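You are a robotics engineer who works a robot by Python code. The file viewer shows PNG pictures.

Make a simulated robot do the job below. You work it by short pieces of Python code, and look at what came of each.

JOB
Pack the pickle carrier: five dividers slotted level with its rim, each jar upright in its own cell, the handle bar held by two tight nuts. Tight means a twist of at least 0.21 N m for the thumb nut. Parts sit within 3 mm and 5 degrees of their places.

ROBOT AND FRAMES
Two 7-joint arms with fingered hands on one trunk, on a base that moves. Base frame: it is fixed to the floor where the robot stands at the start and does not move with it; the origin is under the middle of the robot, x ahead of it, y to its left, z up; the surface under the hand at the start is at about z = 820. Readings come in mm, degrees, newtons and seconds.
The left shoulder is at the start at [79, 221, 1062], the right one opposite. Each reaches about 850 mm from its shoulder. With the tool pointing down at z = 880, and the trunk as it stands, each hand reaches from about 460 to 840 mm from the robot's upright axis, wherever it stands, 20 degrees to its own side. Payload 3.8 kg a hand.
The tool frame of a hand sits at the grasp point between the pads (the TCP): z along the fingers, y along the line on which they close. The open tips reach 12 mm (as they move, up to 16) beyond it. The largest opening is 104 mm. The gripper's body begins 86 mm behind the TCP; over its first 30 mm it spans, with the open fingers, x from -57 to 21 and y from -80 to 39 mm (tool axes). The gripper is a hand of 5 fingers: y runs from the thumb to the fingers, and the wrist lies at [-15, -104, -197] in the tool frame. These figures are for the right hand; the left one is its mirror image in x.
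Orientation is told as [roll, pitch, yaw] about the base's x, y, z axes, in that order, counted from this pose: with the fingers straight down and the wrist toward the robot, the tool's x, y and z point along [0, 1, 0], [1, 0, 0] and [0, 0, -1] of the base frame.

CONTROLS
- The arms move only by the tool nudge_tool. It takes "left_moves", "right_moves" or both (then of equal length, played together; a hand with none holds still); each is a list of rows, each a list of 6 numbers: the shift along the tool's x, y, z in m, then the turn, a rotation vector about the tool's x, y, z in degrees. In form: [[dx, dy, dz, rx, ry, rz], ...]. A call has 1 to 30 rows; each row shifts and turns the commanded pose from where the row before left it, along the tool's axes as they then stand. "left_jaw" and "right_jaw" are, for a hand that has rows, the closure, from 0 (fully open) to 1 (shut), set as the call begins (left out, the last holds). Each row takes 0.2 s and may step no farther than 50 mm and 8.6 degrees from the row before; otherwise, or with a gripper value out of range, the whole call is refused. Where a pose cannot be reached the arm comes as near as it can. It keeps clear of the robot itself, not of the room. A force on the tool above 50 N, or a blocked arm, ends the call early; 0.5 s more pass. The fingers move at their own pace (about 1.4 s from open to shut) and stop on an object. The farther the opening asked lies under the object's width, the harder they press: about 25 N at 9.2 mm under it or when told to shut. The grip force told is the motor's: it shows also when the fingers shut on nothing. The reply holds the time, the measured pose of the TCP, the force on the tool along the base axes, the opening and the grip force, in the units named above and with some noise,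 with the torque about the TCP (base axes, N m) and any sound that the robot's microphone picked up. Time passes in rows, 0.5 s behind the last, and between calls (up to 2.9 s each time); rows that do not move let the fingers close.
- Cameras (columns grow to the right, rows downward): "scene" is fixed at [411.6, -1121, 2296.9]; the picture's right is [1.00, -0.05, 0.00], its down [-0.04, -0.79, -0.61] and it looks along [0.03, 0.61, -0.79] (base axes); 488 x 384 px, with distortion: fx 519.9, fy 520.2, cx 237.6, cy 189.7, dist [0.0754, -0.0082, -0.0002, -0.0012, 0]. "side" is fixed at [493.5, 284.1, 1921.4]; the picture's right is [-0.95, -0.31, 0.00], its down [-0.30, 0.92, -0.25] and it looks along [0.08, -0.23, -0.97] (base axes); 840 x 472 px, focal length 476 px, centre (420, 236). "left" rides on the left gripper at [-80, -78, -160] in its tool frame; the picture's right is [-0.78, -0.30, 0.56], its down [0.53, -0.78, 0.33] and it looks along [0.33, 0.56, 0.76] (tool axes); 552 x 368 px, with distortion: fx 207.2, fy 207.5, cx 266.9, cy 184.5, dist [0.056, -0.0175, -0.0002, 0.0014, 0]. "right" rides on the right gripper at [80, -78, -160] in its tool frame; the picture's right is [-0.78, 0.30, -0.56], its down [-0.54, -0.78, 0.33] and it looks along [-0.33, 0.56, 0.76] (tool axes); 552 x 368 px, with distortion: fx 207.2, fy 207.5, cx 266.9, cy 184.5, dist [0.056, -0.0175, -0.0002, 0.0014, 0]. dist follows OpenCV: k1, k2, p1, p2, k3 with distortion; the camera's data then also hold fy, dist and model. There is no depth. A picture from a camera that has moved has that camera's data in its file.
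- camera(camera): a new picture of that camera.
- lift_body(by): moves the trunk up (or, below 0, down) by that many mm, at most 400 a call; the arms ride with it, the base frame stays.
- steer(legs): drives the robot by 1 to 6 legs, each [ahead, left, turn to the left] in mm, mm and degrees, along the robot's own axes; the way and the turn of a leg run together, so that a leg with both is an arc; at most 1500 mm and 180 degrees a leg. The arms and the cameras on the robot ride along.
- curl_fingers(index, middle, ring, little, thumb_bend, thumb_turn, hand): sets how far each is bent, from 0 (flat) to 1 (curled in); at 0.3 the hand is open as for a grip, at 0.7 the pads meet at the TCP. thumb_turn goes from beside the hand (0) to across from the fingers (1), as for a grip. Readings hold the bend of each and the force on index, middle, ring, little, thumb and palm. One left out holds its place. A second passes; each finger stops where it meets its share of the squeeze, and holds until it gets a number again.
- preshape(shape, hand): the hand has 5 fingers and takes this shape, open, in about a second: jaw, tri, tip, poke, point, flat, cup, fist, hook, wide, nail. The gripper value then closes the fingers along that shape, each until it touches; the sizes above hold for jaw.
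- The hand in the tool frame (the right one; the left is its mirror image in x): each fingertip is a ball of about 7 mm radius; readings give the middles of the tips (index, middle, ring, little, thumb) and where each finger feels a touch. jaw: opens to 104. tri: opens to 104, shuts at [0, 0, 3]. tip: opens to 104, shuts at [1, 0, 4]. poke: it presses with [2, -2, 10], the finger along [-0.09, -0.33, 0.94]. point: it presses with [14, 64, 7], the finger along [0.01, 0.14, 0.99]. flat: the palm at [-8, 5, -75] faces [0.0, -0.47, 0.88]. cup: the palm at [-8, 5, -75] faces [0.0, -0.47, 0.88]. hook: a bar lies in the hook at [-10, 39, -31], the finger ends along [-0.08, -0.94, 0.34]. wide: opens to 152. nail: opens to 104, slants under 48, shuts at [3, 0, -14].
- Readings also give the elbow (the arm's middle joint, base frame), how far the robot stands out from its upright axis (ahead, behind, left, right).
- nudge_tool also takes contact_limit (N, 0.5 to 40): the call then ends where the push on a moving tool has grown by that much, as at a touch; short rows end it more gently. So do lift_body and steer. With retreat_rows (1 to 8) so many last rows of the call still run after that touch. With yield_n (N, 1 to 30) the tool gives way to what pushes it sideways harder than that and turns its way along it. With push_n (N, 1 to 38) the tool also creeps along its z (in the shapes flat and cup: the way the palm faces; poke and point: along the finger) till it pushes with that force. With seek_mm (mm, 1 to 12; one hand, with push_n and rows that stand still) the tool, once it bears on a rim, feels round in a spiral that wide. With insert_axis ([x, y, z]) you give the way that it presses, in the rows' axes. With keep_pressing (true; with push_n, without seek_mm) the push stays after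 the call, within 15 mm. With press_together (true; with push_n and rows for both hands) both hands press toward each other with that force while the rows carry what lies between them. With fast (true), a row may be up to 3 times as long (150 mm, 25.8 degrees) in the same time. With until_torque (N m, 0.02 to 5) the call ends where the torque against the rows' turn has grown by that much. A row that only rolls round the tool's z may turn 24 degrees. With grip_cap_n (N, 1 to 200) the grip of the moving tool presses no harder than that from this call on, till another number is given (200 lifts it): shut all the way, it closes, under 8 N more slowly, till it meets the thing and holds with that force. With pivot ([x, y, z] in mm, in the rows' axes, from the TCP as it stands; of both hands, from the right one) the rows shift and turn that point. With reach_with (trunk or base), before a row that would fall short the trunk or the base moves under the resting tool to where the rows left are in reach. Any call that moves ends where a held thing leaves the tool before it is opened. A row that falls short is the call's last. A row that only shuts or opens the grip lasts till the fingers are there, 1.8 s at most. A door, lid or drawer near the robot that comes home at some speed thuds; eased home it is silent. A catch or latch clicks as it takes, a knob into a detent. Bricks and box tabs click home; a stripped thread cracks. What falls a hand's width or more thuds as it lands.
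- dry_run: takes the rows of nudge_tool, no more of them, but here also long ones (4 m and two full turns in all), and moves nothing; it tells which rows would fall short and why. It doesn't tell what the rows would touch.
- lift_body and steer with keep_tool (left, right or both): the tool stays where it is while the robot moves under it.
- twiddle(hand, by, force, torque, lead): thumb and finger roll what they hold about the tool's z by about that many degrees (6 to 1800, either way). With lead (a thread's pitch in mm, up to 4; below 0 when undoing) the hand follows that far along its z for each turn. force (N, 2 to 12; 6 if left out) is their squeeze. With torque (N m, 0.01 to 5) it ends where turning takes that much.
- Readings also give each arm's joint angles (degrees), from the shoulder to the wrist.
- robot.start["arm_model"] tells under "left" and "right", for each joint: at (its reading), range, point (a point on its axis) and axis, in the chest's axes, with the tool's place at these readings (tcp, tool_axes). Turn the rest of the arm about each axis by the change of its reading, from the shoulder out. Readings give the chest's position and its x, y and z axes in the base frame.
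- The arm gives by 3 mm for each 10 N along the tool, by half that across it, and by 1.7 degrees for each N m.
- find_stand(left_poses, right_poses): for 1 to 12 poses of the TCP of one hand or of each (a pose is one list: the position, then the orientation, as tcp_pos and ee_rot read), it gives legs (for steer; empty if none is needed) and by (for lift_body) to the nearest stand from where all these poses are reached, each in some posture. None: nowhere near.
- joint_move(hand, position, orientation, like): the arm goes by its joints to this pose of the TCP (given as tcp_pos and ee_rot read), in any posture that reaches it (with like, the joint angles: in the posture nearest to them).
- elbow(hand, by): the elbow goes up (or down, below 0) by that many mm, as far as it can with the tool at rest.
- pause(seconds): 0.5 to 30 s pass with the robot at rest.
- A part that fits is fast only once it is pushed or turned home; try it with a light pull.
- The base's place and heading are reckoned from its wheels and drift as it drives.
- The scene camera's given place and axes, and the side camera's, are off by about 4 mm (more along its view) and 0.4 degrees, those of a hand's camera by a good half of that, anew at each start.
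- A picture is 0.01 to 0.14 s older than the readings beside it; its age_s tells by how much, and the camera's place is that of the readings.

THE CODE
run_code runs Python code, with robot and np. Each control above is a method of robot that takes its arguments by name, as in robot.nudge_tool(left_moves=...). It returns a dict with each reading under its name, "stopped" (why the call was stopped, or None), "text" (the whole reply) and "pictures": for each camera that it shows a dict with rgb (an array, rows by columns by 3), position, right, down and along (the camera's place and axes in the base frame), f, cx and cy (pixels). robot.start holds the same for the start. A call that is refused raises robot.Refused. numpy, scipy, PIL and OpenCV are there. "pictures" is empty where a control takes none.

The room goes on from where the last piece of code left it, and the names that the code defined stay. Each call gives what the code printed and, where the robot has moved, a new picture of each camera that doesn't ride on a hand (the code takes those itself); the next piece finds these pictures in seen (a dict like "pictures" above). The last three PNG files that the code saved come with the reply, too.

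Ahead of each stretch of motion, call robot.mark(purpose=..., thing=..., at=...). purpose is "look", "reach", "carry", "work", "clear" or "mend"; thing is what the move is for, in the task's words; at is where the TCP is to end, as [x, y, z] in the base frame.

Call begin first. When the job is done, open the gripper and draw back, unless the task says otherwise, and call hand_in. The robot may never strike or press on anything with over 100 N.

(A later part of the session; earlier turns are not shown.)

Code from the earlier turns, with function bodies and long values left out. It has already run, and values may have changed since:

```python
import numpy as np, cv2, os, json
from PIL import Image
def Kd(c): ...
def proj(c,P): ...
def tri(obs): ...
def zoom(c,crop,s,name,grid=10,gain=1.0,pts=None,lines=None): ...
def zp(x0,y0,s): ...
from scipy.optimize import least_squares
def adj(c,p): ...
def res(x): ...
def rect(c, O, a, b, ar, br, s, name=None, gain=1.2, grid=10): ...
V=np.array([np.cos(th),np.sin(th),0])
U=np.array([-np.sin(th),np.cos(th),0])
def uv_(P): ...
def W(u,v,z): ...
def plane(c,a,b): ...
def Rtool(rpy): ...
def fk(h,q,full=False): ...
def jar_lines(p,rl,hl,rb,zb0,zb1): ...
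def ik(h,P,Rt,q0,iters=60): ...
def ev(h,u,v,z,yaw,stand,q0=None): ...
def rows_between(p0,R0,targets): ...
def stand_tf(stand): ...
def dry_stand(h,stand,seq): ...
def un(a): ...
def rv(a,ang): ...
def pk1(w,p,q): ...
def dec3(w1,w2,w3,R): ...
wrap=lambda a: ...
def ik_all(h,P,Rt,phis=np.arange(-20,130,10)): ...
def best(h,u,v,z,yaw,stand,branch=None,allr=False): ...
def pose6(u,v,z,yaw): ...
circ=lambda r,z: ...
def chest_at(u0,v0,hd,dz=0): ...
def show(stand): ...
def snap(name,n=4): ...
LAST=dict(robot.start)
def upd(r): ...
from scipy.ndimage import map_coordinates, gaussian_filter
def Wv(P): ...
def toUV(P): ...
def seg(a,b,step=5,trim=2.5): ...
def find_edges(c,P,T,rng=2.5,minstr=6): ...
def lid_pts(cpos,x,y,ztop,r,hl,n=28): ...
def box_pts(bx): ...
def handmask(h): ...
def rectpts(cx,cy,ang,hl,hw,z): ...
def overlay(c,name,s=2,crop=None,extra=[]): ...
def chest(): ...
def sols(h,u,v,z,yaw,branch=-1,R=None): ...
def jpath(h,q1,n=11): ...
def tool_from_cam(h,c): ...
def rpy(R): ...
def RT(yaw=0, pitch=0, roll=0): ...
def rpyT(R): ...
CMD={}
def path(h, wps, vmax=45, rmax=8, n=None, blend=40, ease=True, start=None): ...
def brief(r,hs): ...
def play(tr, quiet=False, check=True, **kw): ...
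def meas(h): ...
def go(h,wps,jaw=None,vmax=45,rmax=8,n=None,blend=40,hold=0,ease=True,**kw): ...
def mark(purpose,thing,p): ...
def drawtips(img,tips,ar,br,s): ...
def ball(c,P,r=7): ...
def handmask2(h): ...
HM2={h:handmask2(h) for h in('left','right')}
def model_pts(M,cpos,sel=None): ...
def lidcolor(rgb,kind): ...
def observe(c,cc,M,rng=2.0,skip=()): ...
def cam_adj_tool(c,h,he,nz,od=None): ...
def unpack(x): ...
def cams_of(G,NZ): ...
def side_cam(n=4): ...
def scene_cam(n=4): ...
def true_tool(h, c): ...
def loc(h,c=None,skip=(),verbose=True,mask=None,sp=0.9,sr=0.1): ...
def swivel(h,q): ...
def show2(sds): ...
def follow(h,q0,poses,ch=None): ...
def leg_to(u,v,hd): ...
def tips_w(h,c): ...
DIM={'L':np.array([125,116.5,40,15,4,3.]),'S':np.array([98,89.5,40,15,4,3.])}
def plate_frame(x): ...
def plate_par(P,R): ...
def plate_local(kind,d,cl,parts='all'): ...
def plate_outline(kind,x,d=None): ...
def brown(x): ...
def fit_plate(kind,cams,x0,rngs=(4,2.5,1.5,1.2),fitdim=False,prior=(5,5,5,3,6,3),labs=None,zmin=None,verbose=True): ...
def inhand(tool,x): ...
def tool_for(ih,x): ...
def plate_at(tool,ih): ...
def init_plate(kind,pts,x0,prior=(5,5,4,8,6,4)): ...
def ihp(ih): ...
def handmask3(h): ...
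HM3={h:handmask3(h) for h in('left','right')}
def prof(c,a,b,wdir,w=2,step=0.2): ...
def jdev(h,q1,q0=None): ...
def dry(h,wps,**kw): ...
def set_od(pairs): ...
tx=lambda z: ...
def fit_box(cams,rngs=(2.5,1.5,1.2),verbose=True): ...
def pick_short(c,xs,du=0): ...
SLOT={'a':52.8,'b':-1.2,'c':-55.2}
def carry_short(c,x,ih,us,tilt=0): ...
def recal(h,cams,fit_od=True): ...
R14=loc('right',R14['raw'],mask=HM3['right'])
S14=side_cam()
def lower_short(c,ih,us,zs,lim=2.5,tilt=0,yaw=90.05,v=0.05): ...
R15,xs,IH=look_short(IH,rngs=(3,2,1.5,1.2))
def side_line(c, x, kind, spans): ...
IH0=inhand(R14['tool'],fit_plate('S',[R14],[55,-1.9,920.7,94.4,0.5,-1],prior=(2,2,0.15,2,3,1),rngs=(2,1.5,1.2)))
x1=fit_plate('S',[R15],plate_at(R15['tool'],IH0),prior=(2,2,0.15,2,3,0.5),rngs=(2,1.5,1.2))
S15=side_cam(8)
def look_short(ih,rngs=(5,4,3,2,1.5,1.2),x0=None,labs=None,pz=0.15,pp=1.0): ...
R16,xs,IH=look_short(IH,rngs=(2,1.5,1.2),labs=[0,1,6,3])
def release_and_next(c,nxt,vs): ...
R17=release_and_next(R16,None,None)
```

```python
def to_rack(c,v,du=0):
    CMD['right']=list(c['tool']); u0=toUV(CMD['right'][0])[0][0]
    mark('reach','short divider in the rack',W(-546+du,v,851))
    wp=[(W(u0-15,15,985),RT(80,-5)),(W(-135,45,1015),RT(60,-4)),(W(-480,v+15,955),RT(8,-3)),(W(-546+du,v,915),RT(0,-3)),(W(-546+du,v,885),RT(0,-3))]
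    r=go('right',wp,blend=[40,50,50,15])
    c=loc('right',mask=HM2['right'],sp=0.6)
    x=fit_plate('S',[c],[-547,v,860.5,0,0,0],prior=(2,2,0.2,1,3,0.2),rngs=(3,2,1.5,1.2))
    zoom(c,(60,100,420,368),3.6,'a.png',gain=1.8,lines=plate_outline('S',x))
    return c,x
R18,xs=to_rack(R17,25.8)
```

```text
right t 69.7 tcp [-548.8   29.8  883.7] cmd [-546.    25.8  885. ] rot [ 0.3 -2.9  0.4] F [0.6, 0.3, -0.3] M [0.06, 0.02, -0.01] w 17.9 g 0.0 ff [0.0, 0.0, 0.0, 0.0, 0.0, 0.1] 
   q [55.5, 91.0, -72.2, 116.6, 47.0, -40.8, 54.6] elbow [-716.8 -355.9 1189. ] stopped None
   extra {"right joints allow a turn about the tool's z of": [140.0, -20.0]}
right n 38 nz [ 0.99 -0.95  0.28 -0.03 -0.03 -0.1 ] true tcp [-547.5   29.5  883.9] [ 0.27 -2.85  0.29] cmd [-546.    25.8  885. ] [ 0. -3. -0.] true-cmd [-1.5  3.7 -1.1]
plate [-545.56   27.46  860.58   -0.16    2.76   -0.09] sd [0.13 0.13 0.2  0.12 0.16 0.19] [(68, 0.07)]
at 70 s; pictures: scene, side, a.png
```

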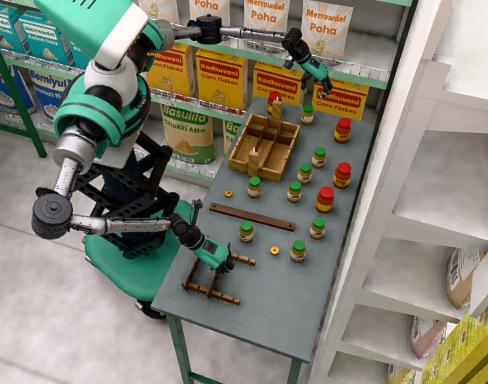

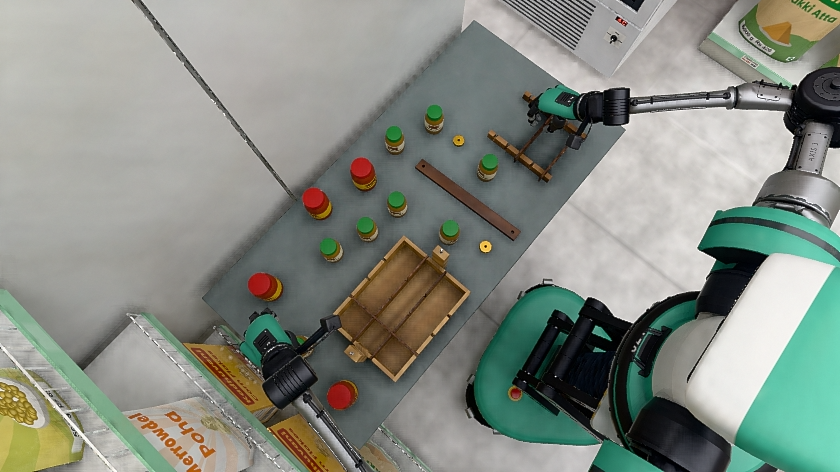

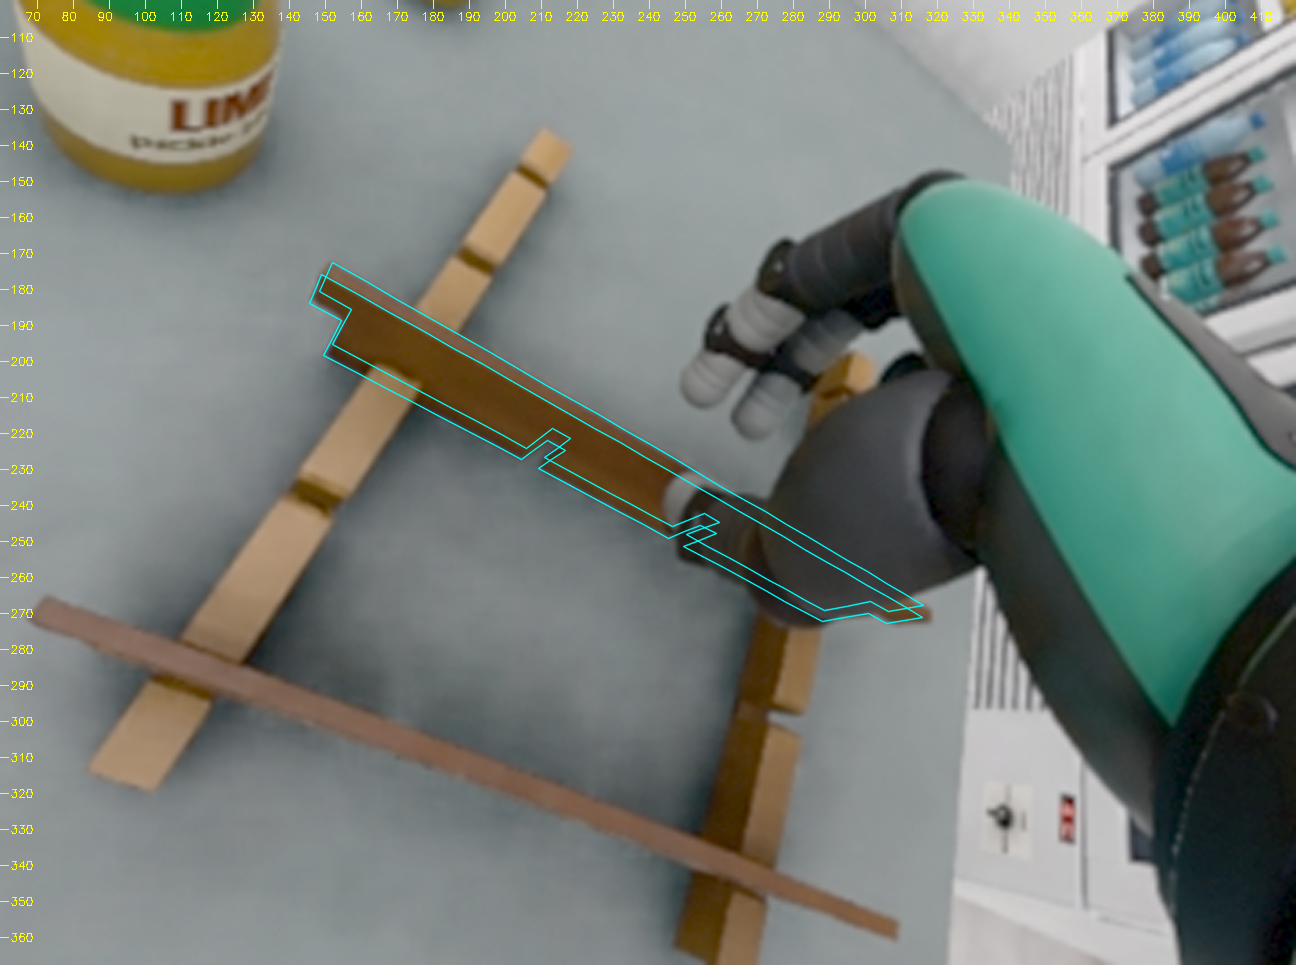

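```python
def pick_short(c,xs,du=0):
    CMD['right']=list(c['tool']); Rg=RT(xs[3],-3); u=xs[0]-0.5+du; v=xs[1]+0.3
    r=go('right',[(W(u,v,872),Rg),(W(u,v,851),Rg)],blend=6,vmax=12,quiet=True)
    r=play({'right':[tuple(CMD['right'])]},right_jaw=1.0,grip_cap_n=10); print(r['right_fingertips'])
    c=loc('right',mask=HM3['right'],sp=0.6)
    x=fit_plate('S',[c],np.r_[xs[0],toUV(c['tool'][0])[0][1],860.9,xs[3:]],prior=(2,2,0.2,1.5,3,0.3),rngs=(3,2,1.5,1.2)); ih=inhand(c['tool'],x); print(ihp(ih))
    return c,x,ih,r
R19,xs,IH,r=pick_short(R18,xs)
if r['right_finger forces'][4]>3:
    R20,xs,IH=carry_short(R19,xs,IH,SLOT['b'])
```

```text
right t 72.6 tcp [-548.6   26.7  852. ] cmd [-546.1   27.8  851. ] rot [-0.3 -3.  -0.2] F [0.0, 0.8, 1.3] M [-0.01, 0.0, -0.02] w 4.2 g 10.0 ff [4.0, 3.5, 0.0, 0.0, 7.5, 0.0] 
   q [52.9, 88.5, -74.1, 114.8, 39.7, -39.2, 60.3] elbow [-714.6 -344.7 1178.7] stopped None
   extra {'left_mean force': [0.11, -0.22, 0.22], 'right_mean force': [-0.05, 0.04, 0.18], 'right_touch': [[8.7, 1.6, 3.1], [-8.6, 0.9, 3.5], None, None, [-0.4, -3.5, 1.9]], "right joints allow a turn about the tool's z of": [140.0, -20.0]}
[[8.9, 6.1, 3.2], [-9.2, 6.5, 2.9], [-25.1, -6.9, -59.7], [-35.4, -7.7, -65.9], [0.0, -7.8, 1.7]]
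right n 28 nz [ 0.53 -0.31 -0.25  0.01  0.05 -0.05] true tcp [-545.8   27.4  853.1] [-0.17 -2.98 -0.18] cmd [-546.1   27.8  851. ] [-0.   -3.   -0.16] true-cmd [ 0.2 -0.3  2.1]
plate [-545.92   30.15  861.07   -0.51    6.87   -0.07] sd [0.1  0.14 0.18 0.1  0.2  0.18] [(73, 0.13)]
[-0.11  3.12  7.84 -0.32  9.85  0.08]
right t 76.9 tcp [ -5.3   3.2 910.9] cmd [ -2.9  -0.1 911.7] rot [-0.1 -9.9 90. ] F [0.1, -0.3, -1.2] M [-0.01, 0.02, 0.01] w 4.2 g 9.8 ff [3.9, 3.4, 0.1, 0.0, 7.3, 0.0] 
   q [72.0, 12.6, -75.8, 74.2, 88.8, -49.7, -32.3] elbow [-429.3 -140.1 1088.5] stopped None
   extra {'right_touch': [[8.7, 1.2, 3.6], [-9.2, 0.9, 2.8], None, None, [-0.9, -3.2, 1.9]], "right joints allow a turn about the tool's z of": [150.0, -50.0]}
19 [[8.9, 6.1, 3.2], [-8.6, 6.0, 3.1], [-25.1, -5.1, -65.6], [-36.0, -6.0, -71.8], [0.0, -7.8, 1.7]]
right n 84 nz [-0.27 -0.3   0.47 -0.07 -0.02 -0.02] true tcp [ -3.3   0.9 909.8] [-0.02 -9.89 89.98] cmd [ -2.9  -0.1 911.7] [-0.14 -9.84 90.33] true-cmd [-0.4  1.  -1.9]
plate [ -1.5    1.73 918.14  90.58   0.08   1.74] sd [0.16 0.11 0.15 0.13 0.18 0.21] [(72, 0.15)]
in hand [-0.82  3.2   7.89  0.29  9.97  1.84]
at 77 s; pictures: scene, side, a.png, b.png
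```

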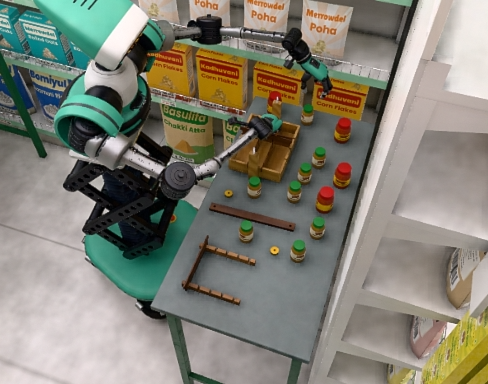

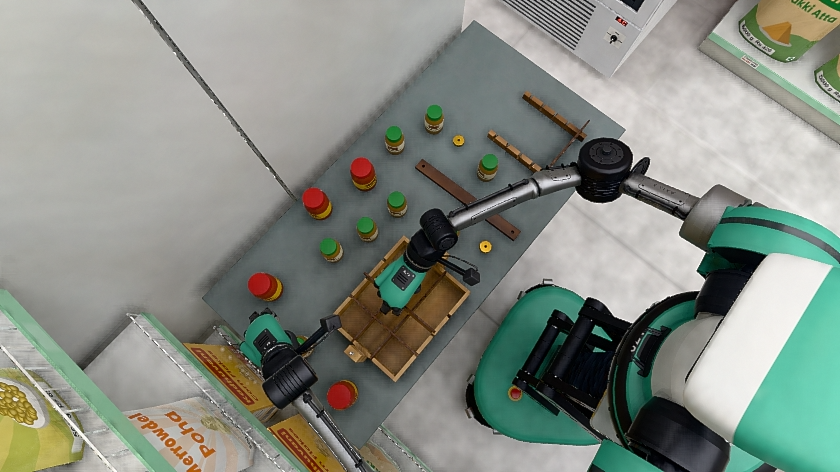

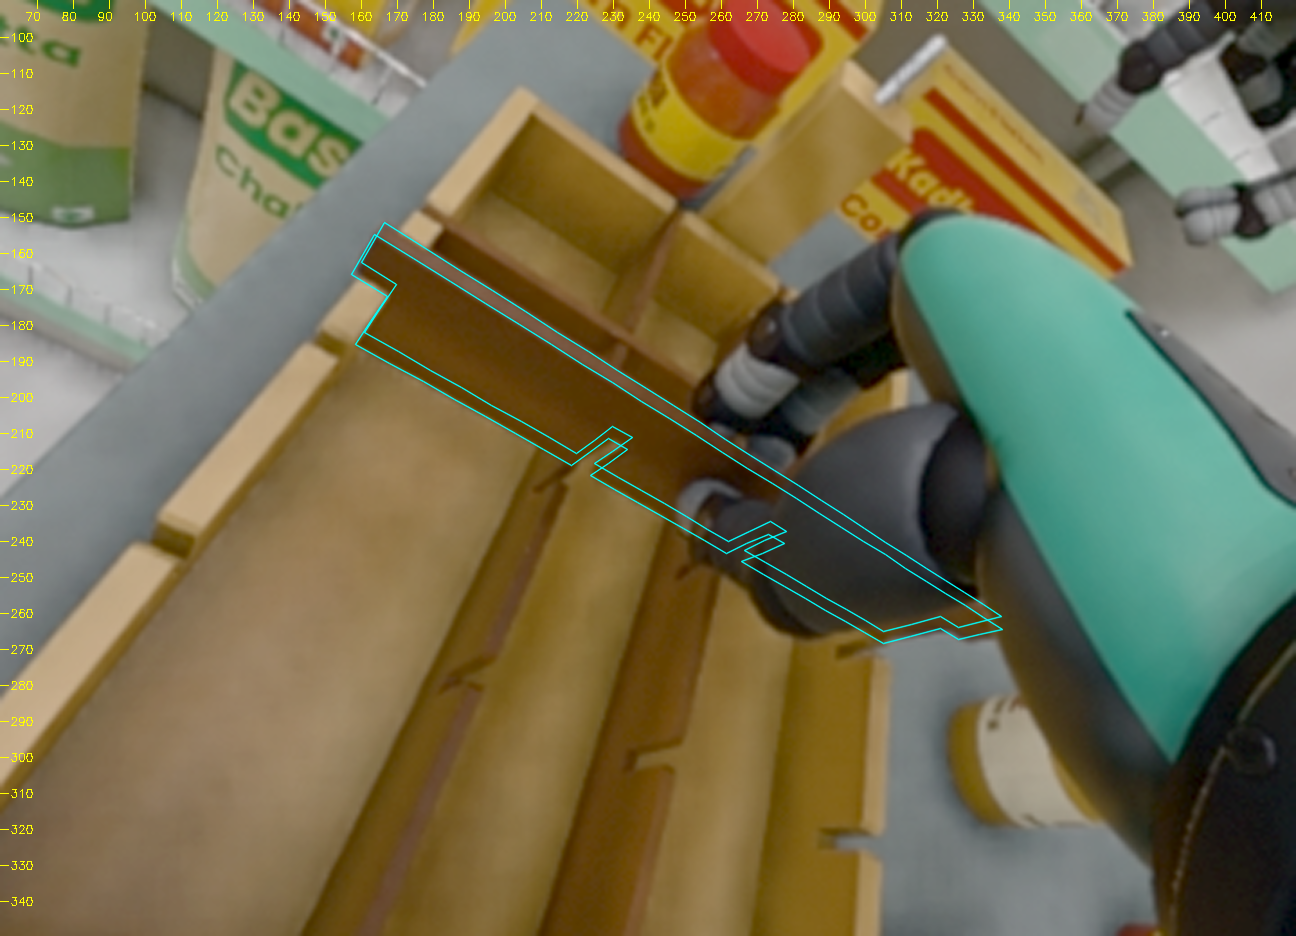

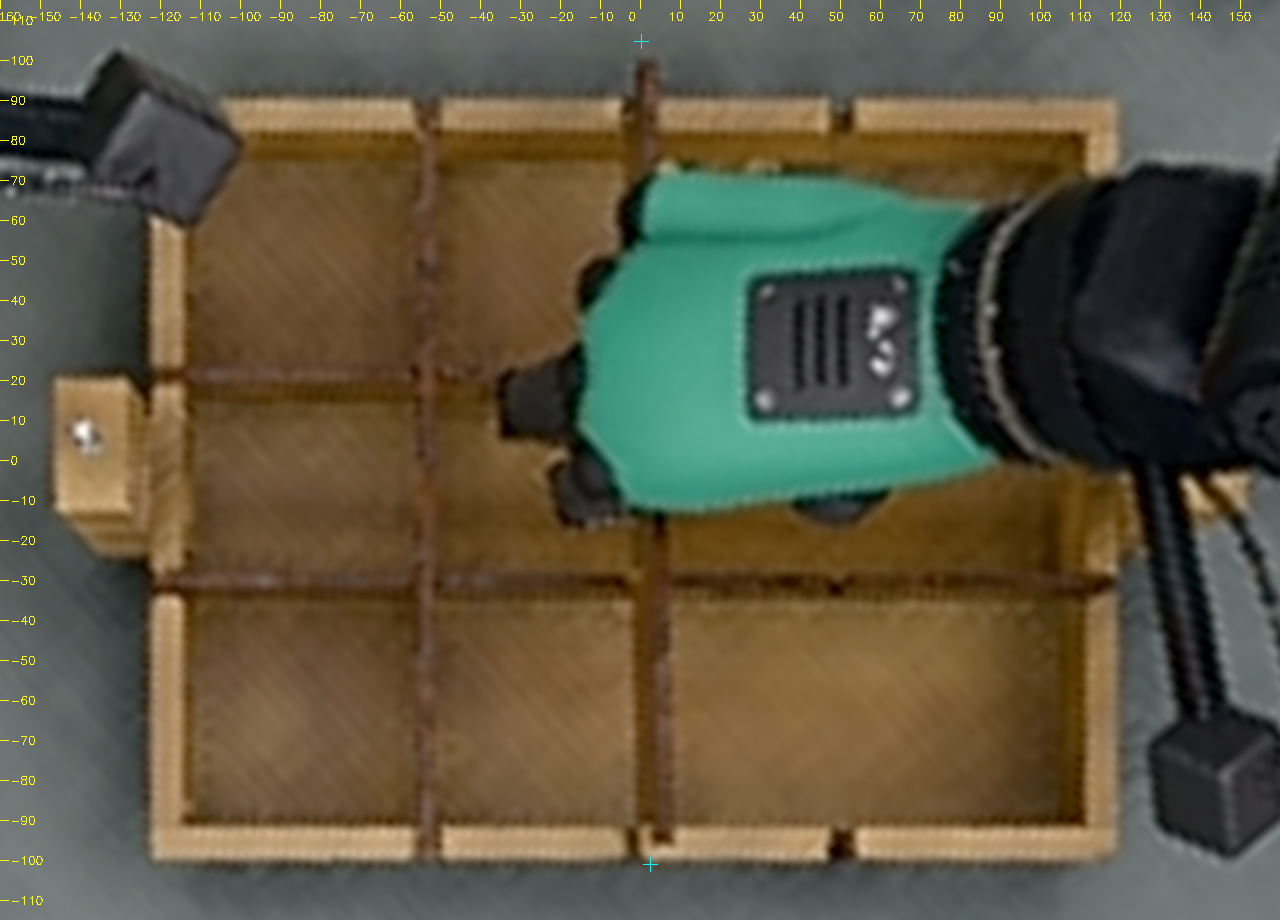

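```python
import inspect
def fit_held(kind,c,x0,touch,others=(),rngs=(2,1.5,1.2),labs=None,prior=(3,3,4,3,5,2)):
    p,R=c['tool']; tp=[np.array(t) for t in touch if t is not None]
    mid=p+R@((np.mean(tp[:-1],0)+tp[-1])/2)
    x0=np.array(x0,float); x=x0.copy()
    for rng in rngs:
        P0_,R0=plate_frame(x); obs=[]
        for cc in [c]+(list(others) if rng<=1.3 else []):
            cl=R0.T@(cc['position']-P0_); Pl,Tl,lab=plate_local(kind,DIM[kind],cl); Pw=Pl@R0.T+P0_
            e,n,ok,s=find_edges(cc,Pw,Tl@R0.T,rng if cc is c else 0.7)
            if cc is not c: ok&=np.isin(lab,[1,6])
            if labs is not None: ok&=np.isin(lab,labs)
            H,Wd=cc['rgb'].shape[:2]; smp=lambda q:cc['f32'][np.clip(np.round(q[:,1]).astype(int),0,H-1),np.clip(np.round(q[:,0]).astype(int),0,Wd-1)]
            ok&=brown(smp(e+1.2*n))|brown(smp(e-1.2*n)); obs.append((cc,Pl[ok],e[ok],n[ok]))
        def f(y,raw=False):
            P0_,R0=plate_frame(y); r=[]
            for cc,Pl,e,n in obs:
                if not len(Pl): continue
                d=np.einsum('ij,ij->i',proj(cc,Pl@R0.T+P0_)-e,n); r.append(d if raw else np.sign(d)*np.sqrt(np.log1p((d/(0.3*max(1,rng/1.5)))**2))*0.6)
            if raw: return r
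            return np.concatenate(r+[(y-x0)/prior,[(mid-P0_)@R0[:,0]/0.15]])
        x=least_squares(f,x,max_nfev=20).x
    print('held',np.round(x,2),[(len(d),round(float(np.median(np.abs(d))),2)) for d in f(x,True)],'in hand',ihp(inhand(c['tool'],x)))
    return x
def show_short(c,s_,x):
    zoom(c,(60,90,420,350),3.6,'a.png',gain=1.8,lines=plate_outline('S',x))
    u0=x[0]; img=rect(s_,W(0,0,x[2]),V,U,(-115,115),(u0-30,u0+30),6,None)
    for e in(-102,102,-60,60):
        P,R=plate_frame(x); q=toUV(P+R[:,1]*e)[0]; cv2.drawMarker(img,(int((q[1]+115)*6),int((u0+30-q[0])*6)),(0,255,255),cv2.MARKER_CROSS,12,1)
    Image.fromarray(img).save('b.png')
S20=side_cam(8)
xs=fit_held('S',R20,xs,LAST['right_touch'],[S20]); show_short(R20,S20,xs)
```

```text
held [ -4.07   2.26 921.4   91.17  -1.01   2.51] [(75, 0.12), (25, 0.05)] in hand [-1.36  1.22 11.55  0.74  8.89  2.7 ]
at 77 s; pictures: a.png, b.png
```

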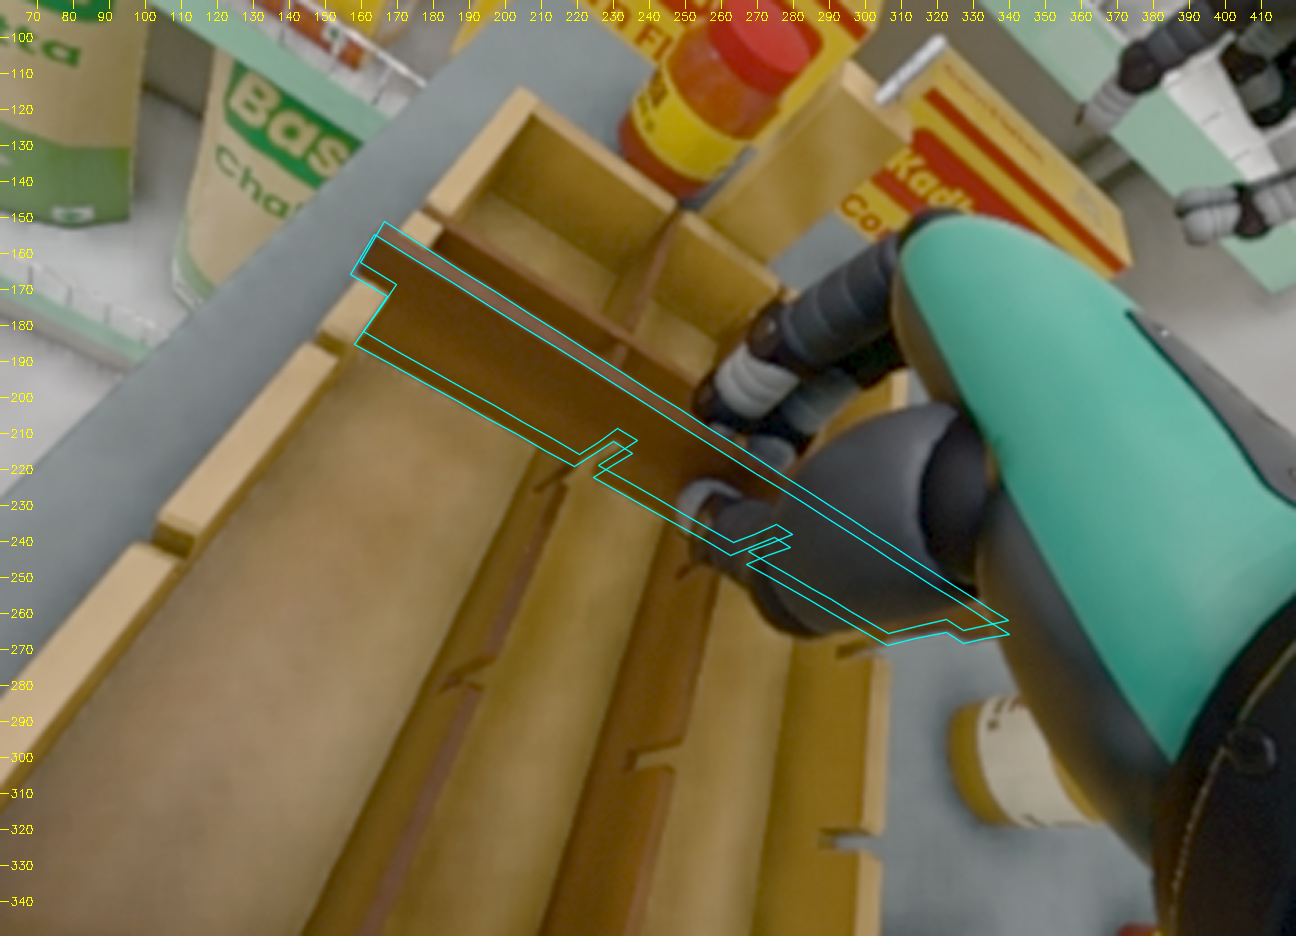

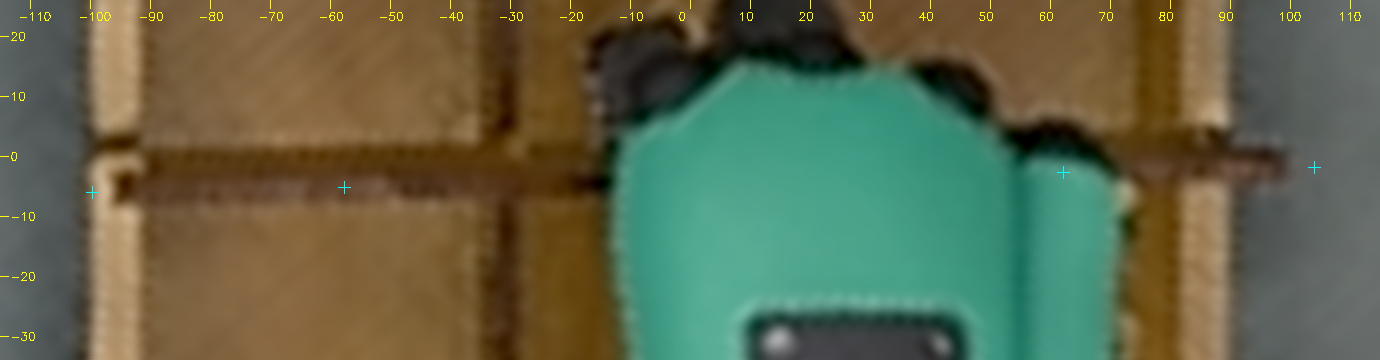

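```python
def look_short(ih,rngs=(5,4,3,2,1.5,1.2,1.2),labs=None):
    c=loc('right',mask=HM3['right']); s_=side_cam(8)
    x=fit_held('S',c,plate_at(c['tool'],ih),LAST['right_touch'],[s_],rngs=rngs,labs=labs,prior=(2,2,3,3,4,1.5)); show_short(c,s_,x)
    return c,x,inhand(c['tool'],x)
IH=inhand(R20['tool'],xs)
r=lower_short(R20,IH,-1.3,(920,916,913,910.5,907.5,903,898,894.5))
R21,xs,IH=look_short(IH,rngs=(3,2,1.5,1.2))
```

```text
right t 79.1 tcp [  0.9  -0.4 883.1] cmd [ -0.7  -0.8 882.9] rot [-2.5 -8.7 89.1] F [0.7, -0.4, 0.7] M [0.0, 0.0, 0.03] w 3.3 g 10.1 ff [3.7, 3.5, 0.0, 0.0, 7.3, 0.0] 
   q [70.5, 11.8, -78.4, 74.3, 83.5, -46.4, -29.6] elbow [-426.3 -143.9 1080.9] stopped None
   extra {'right_touch': [[9.4, 1.6, 2.8], [-8.9, 1.3, 3.4], None, None, [0.1, -3.8, 3.9]], "right joints allow a turn about the tool's z of": [140.0, -50.0]}
[[8.9, 6.1, 3.2], [-9.2, 6.2, 2.7], [-25.1, -5.1, -65.6], [-36.0, -6.0, -71.8], [0.0, -7.8, 1.7]]
right n 95 nz [-0.18 -0.73  0.06 -0.09 -0.   -0.03] true tcp [  1.9  -1.8 882.8] [-2.5  -8.65 89.19] cmd [ -0.7  -0.8 882.9] [-2.58 -8.92 89.31] true-cmd [ 2.6 -1.  -0. ]
held [  0.94  -0.81 894.17  89.82  -0.7    0.11] [(66, 0.1), (17, 0.21)] in hand [-1.45  0.79 11.28  0.61  7.92  2.7 ]
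at 79 s; pictures: scene, side, a.png, b.png
```

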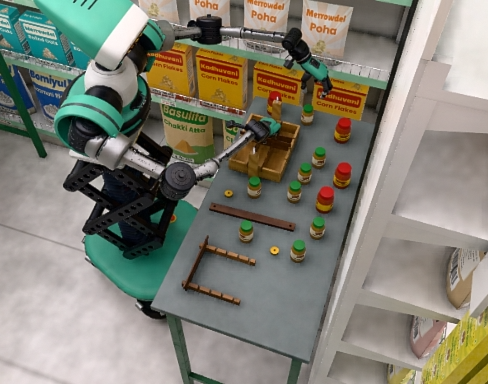

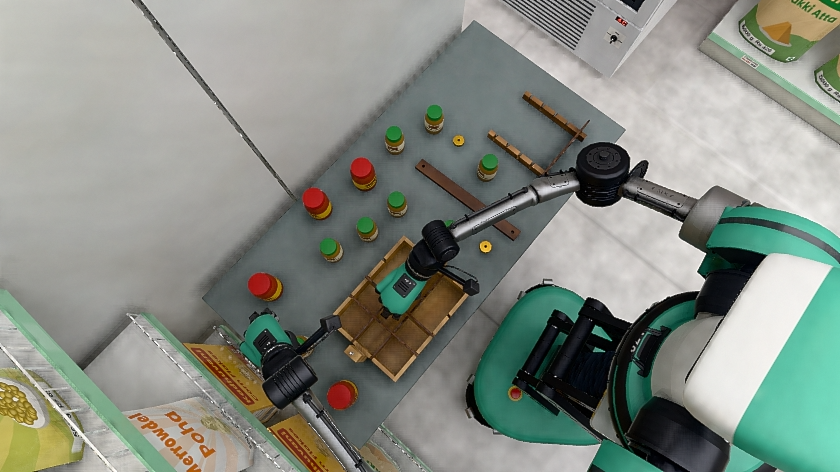

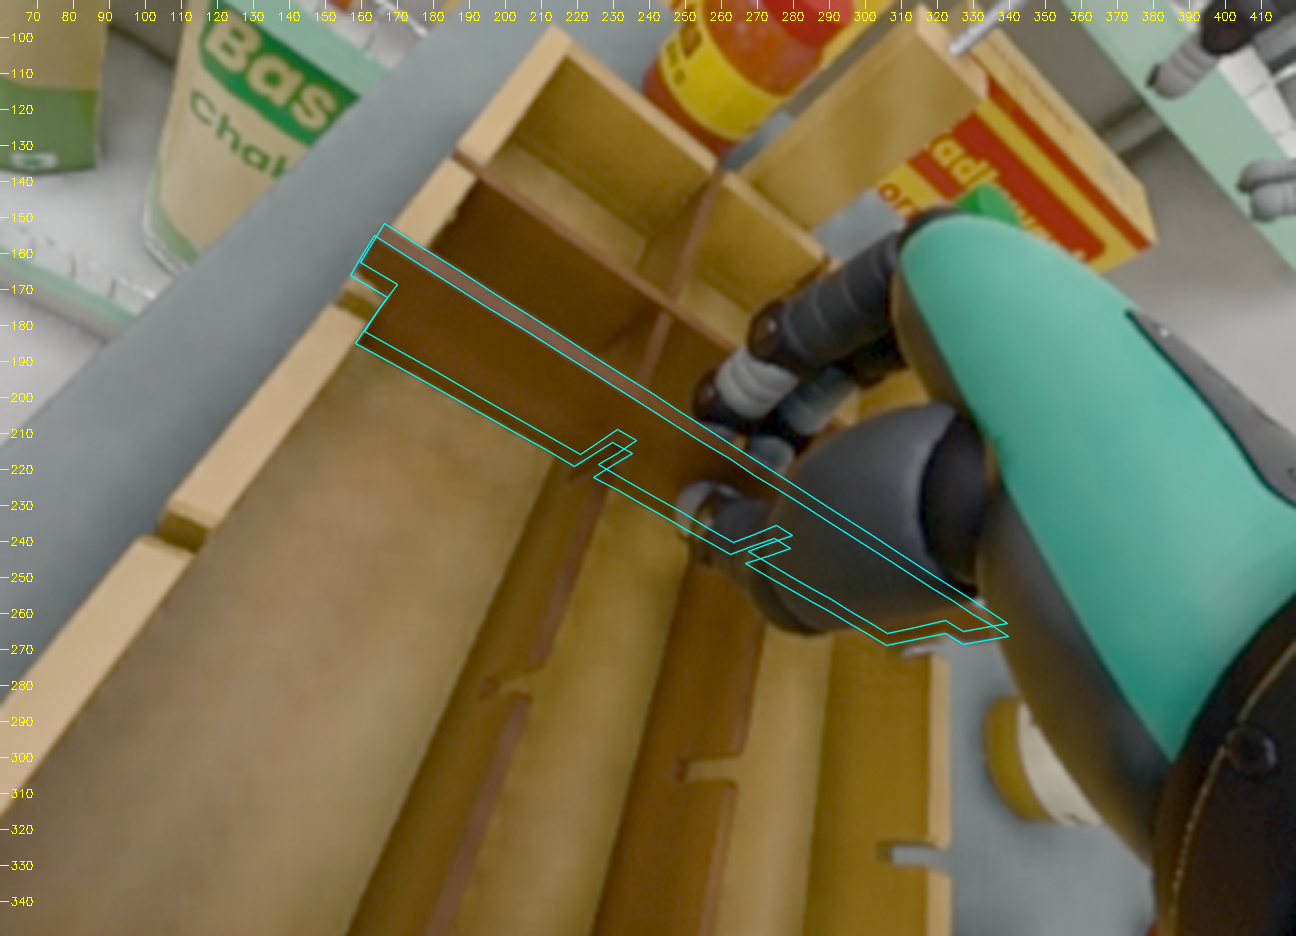

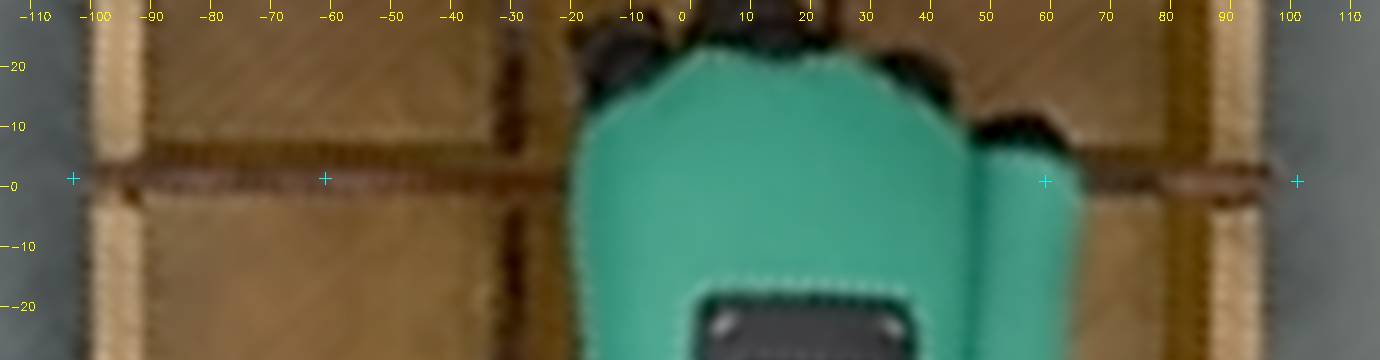

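```python
r=lower_short(R21,IH,-1.3,(894,893,891.5,889.5,887.5,885,882,879),lim=3.5,v=0.0)
R22,xs,IH=look_short(IH,rngs=(2,1.5,1.2),labs=[0,1,6,3])
```

```text
right t 81.0 tcp [ -2.2   0.7 868.9] cmd [ -0.5  -0.9 867.7] rot [-2.6 -8.1 89.7] F [-0.1, -0.5, 0.3] M [0.03, -0.02, 0.01] w 3.3 g 10.3 ff [3.7, 3.6, 0.0, 0.0, 7.3, 0.1] 
   q [69.3, 11.3, -78.5, 72.7, 83.7, -46.1, -31.8] elbow [-423.8 -146.7 1074.4] stopped None
   extra {'right_touch': [[8.7, 0.9, 3.5], [-8.5, 1.5, 3.3], None, None, [-0.1, -2.6, 3.1]], "right joints allow a turn about the tool's z of": [130.0, -50.0]}
[[8.9, 6.1, 3.2], [-9.2, 6.2, 2.7], [-25.1, -5.1, -65.6], [-36.0, -6.0, -71.8], [0.8, -9.6, 1.7]]
right n 111 nz [-0.04 -0.46  0.67 -0.07 -0.02 -0.02] true tcp [ -0.8  -1.1 868.5] [-2.45 -8.14 89.66] cmd [ -0.5  -0.9 867.7] [-2.62 -7.94 89.44] true-cmd [-0.3 -0.2  0.8]
held [ -1.87  -0.41 879.46  89.83  -3.1   -0.57] [(34, 0.06), (17, 0.18)] in hand [-1.18  0.54 10.96  0.25  5.03  1.91]
at 81 s; pictures: scene, side, a.png, b.png
```

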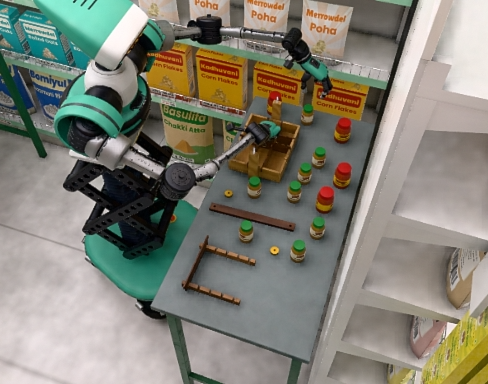

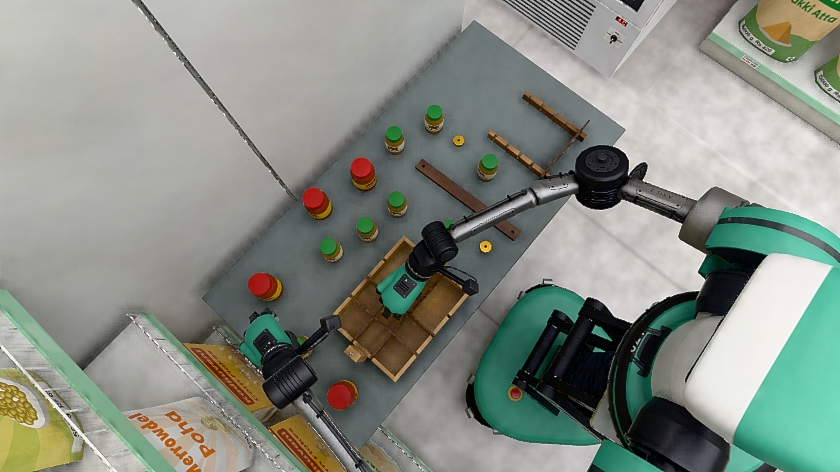

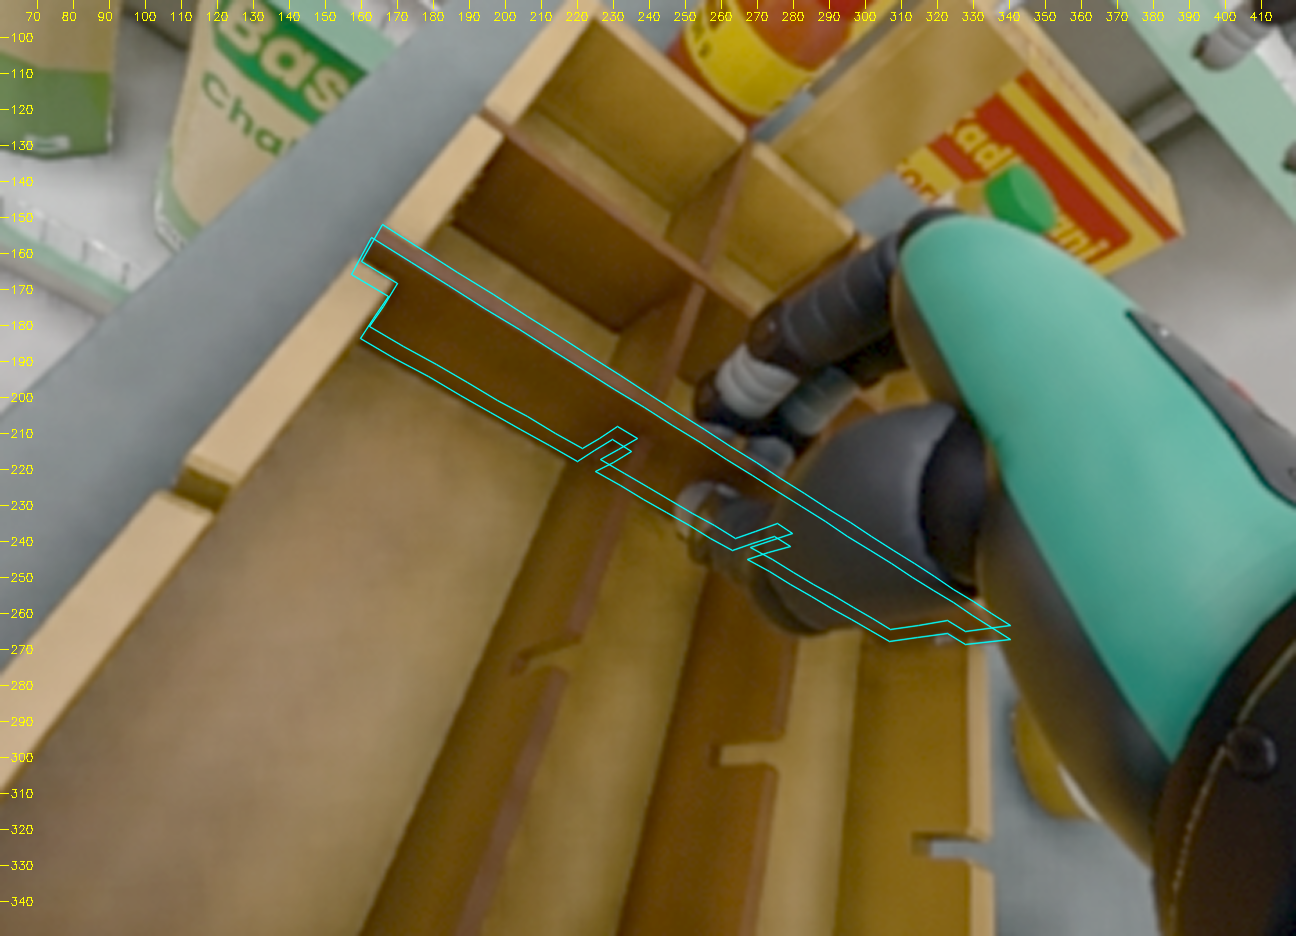

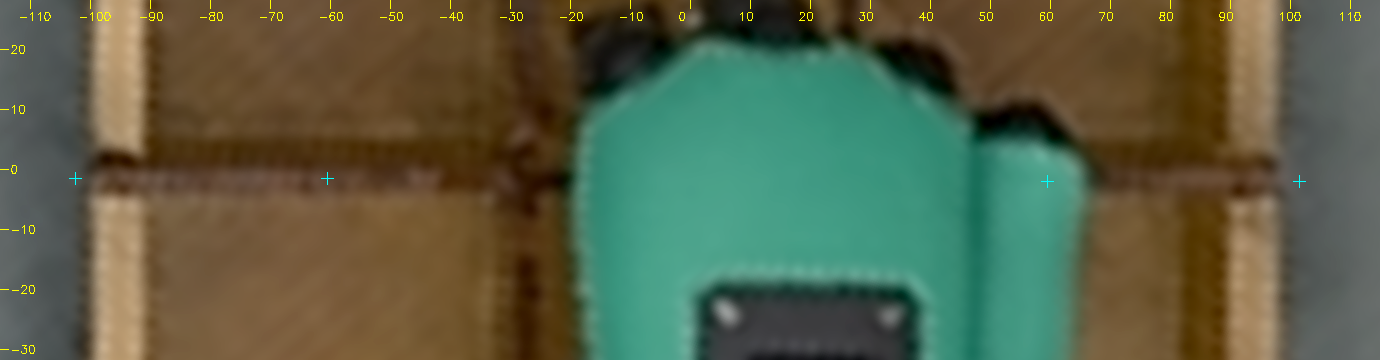

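```python
R23=release_and_next(R22,None,None)
x=fit_plate('S',[R23],[-1.3,0,871,90,0,0],prior=(0.3,1,3,0.2,2,2),rngs=(2,1.5,1.2),labs=[0,1,6])
if x[2]<873:
    CMD['right']=list(R23['tool']); v=-49.5
    mark('reach','short divider in the rack',W(-546,v,850))
    Rg=RT(0,-3,18)
    wp=[(W(-16,15,985),RT(80,-5)),(W(-135,45,1015),RT(60,-4,4)),(W(-480,v+25,950),RT(8,-3,16)),(W(-546,v,915),Rg),(W(-546,v,885),Rg)]
    r=go('right',wp,blend=[40,50,50,15],hold=1)
    R24=loc('right',mask=HM2['right'],sp=0.6)
    xs=fit_plate('S',[R24],[-546,v,860.9,0,0,0],prior=(2,2,0.2,1,3,0.2),rngs=(3,2,1.5,1.2))
    zoom(R24,(60,100,420,368),3.6,'a.png',gain=1.8,lines=plate_outline('S',xs))
```

```text
right n 88 nz [-0.07 -0.05 -0.37 -0.03  0.01  0.03] true tcp [ -0.4   0.  910.8] [-2.7  -8.18 89.69] cmd [ -0.8  -1.1 910.5] [-2.45 -8.14 89.66] true-cmd [0.4 1.1 0.3]
plate [ -1.29  -0.36 870.77  90.     0.63   0.03] sd [0.29 0.18 0.6  0.2  1.78 0.44] [(31, 0.06)]
right t 87.2 tcp [-550.7  -51.9  885.7] cmd [-546.   -49.5  885. ] rot [18.  -3.1  0.2] F [0.3, 0.2, -0.2] M [0.03, -0.01, -0.04] w 16.9 g 0.0 ff [0.0, 0.0, 0.0, 0.1, 0.0, 0.1] 
   q [61.6, 108.4, -88.5, 123.9, 69.8, -16.1, 40.5] elbow [-722.3 -432.7 1235.7] stopped None
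   extra {"right joints allow a turn about the tool's z of": [140.0, 0.0]}
right n 53 nz [-0.09 -1.17 -0.19 -0.12  0.03 -0.18] true tcp [-548.5  -53.3  885.2] [17.95 -3.14  0.17] cmd [-546.   -49.5  885. ] [18. -3.  0.] true-cmd [-2.5 -3.8  0.2]
plate [-544.15  -50.27  860.92   -0.25    2.58   -0.05] sd [0.21 0.15 0.2  0.13 0.2  0.19] [(66, 0.1)]
at 87 s; pictures: scene, side, c.png, a.png
```

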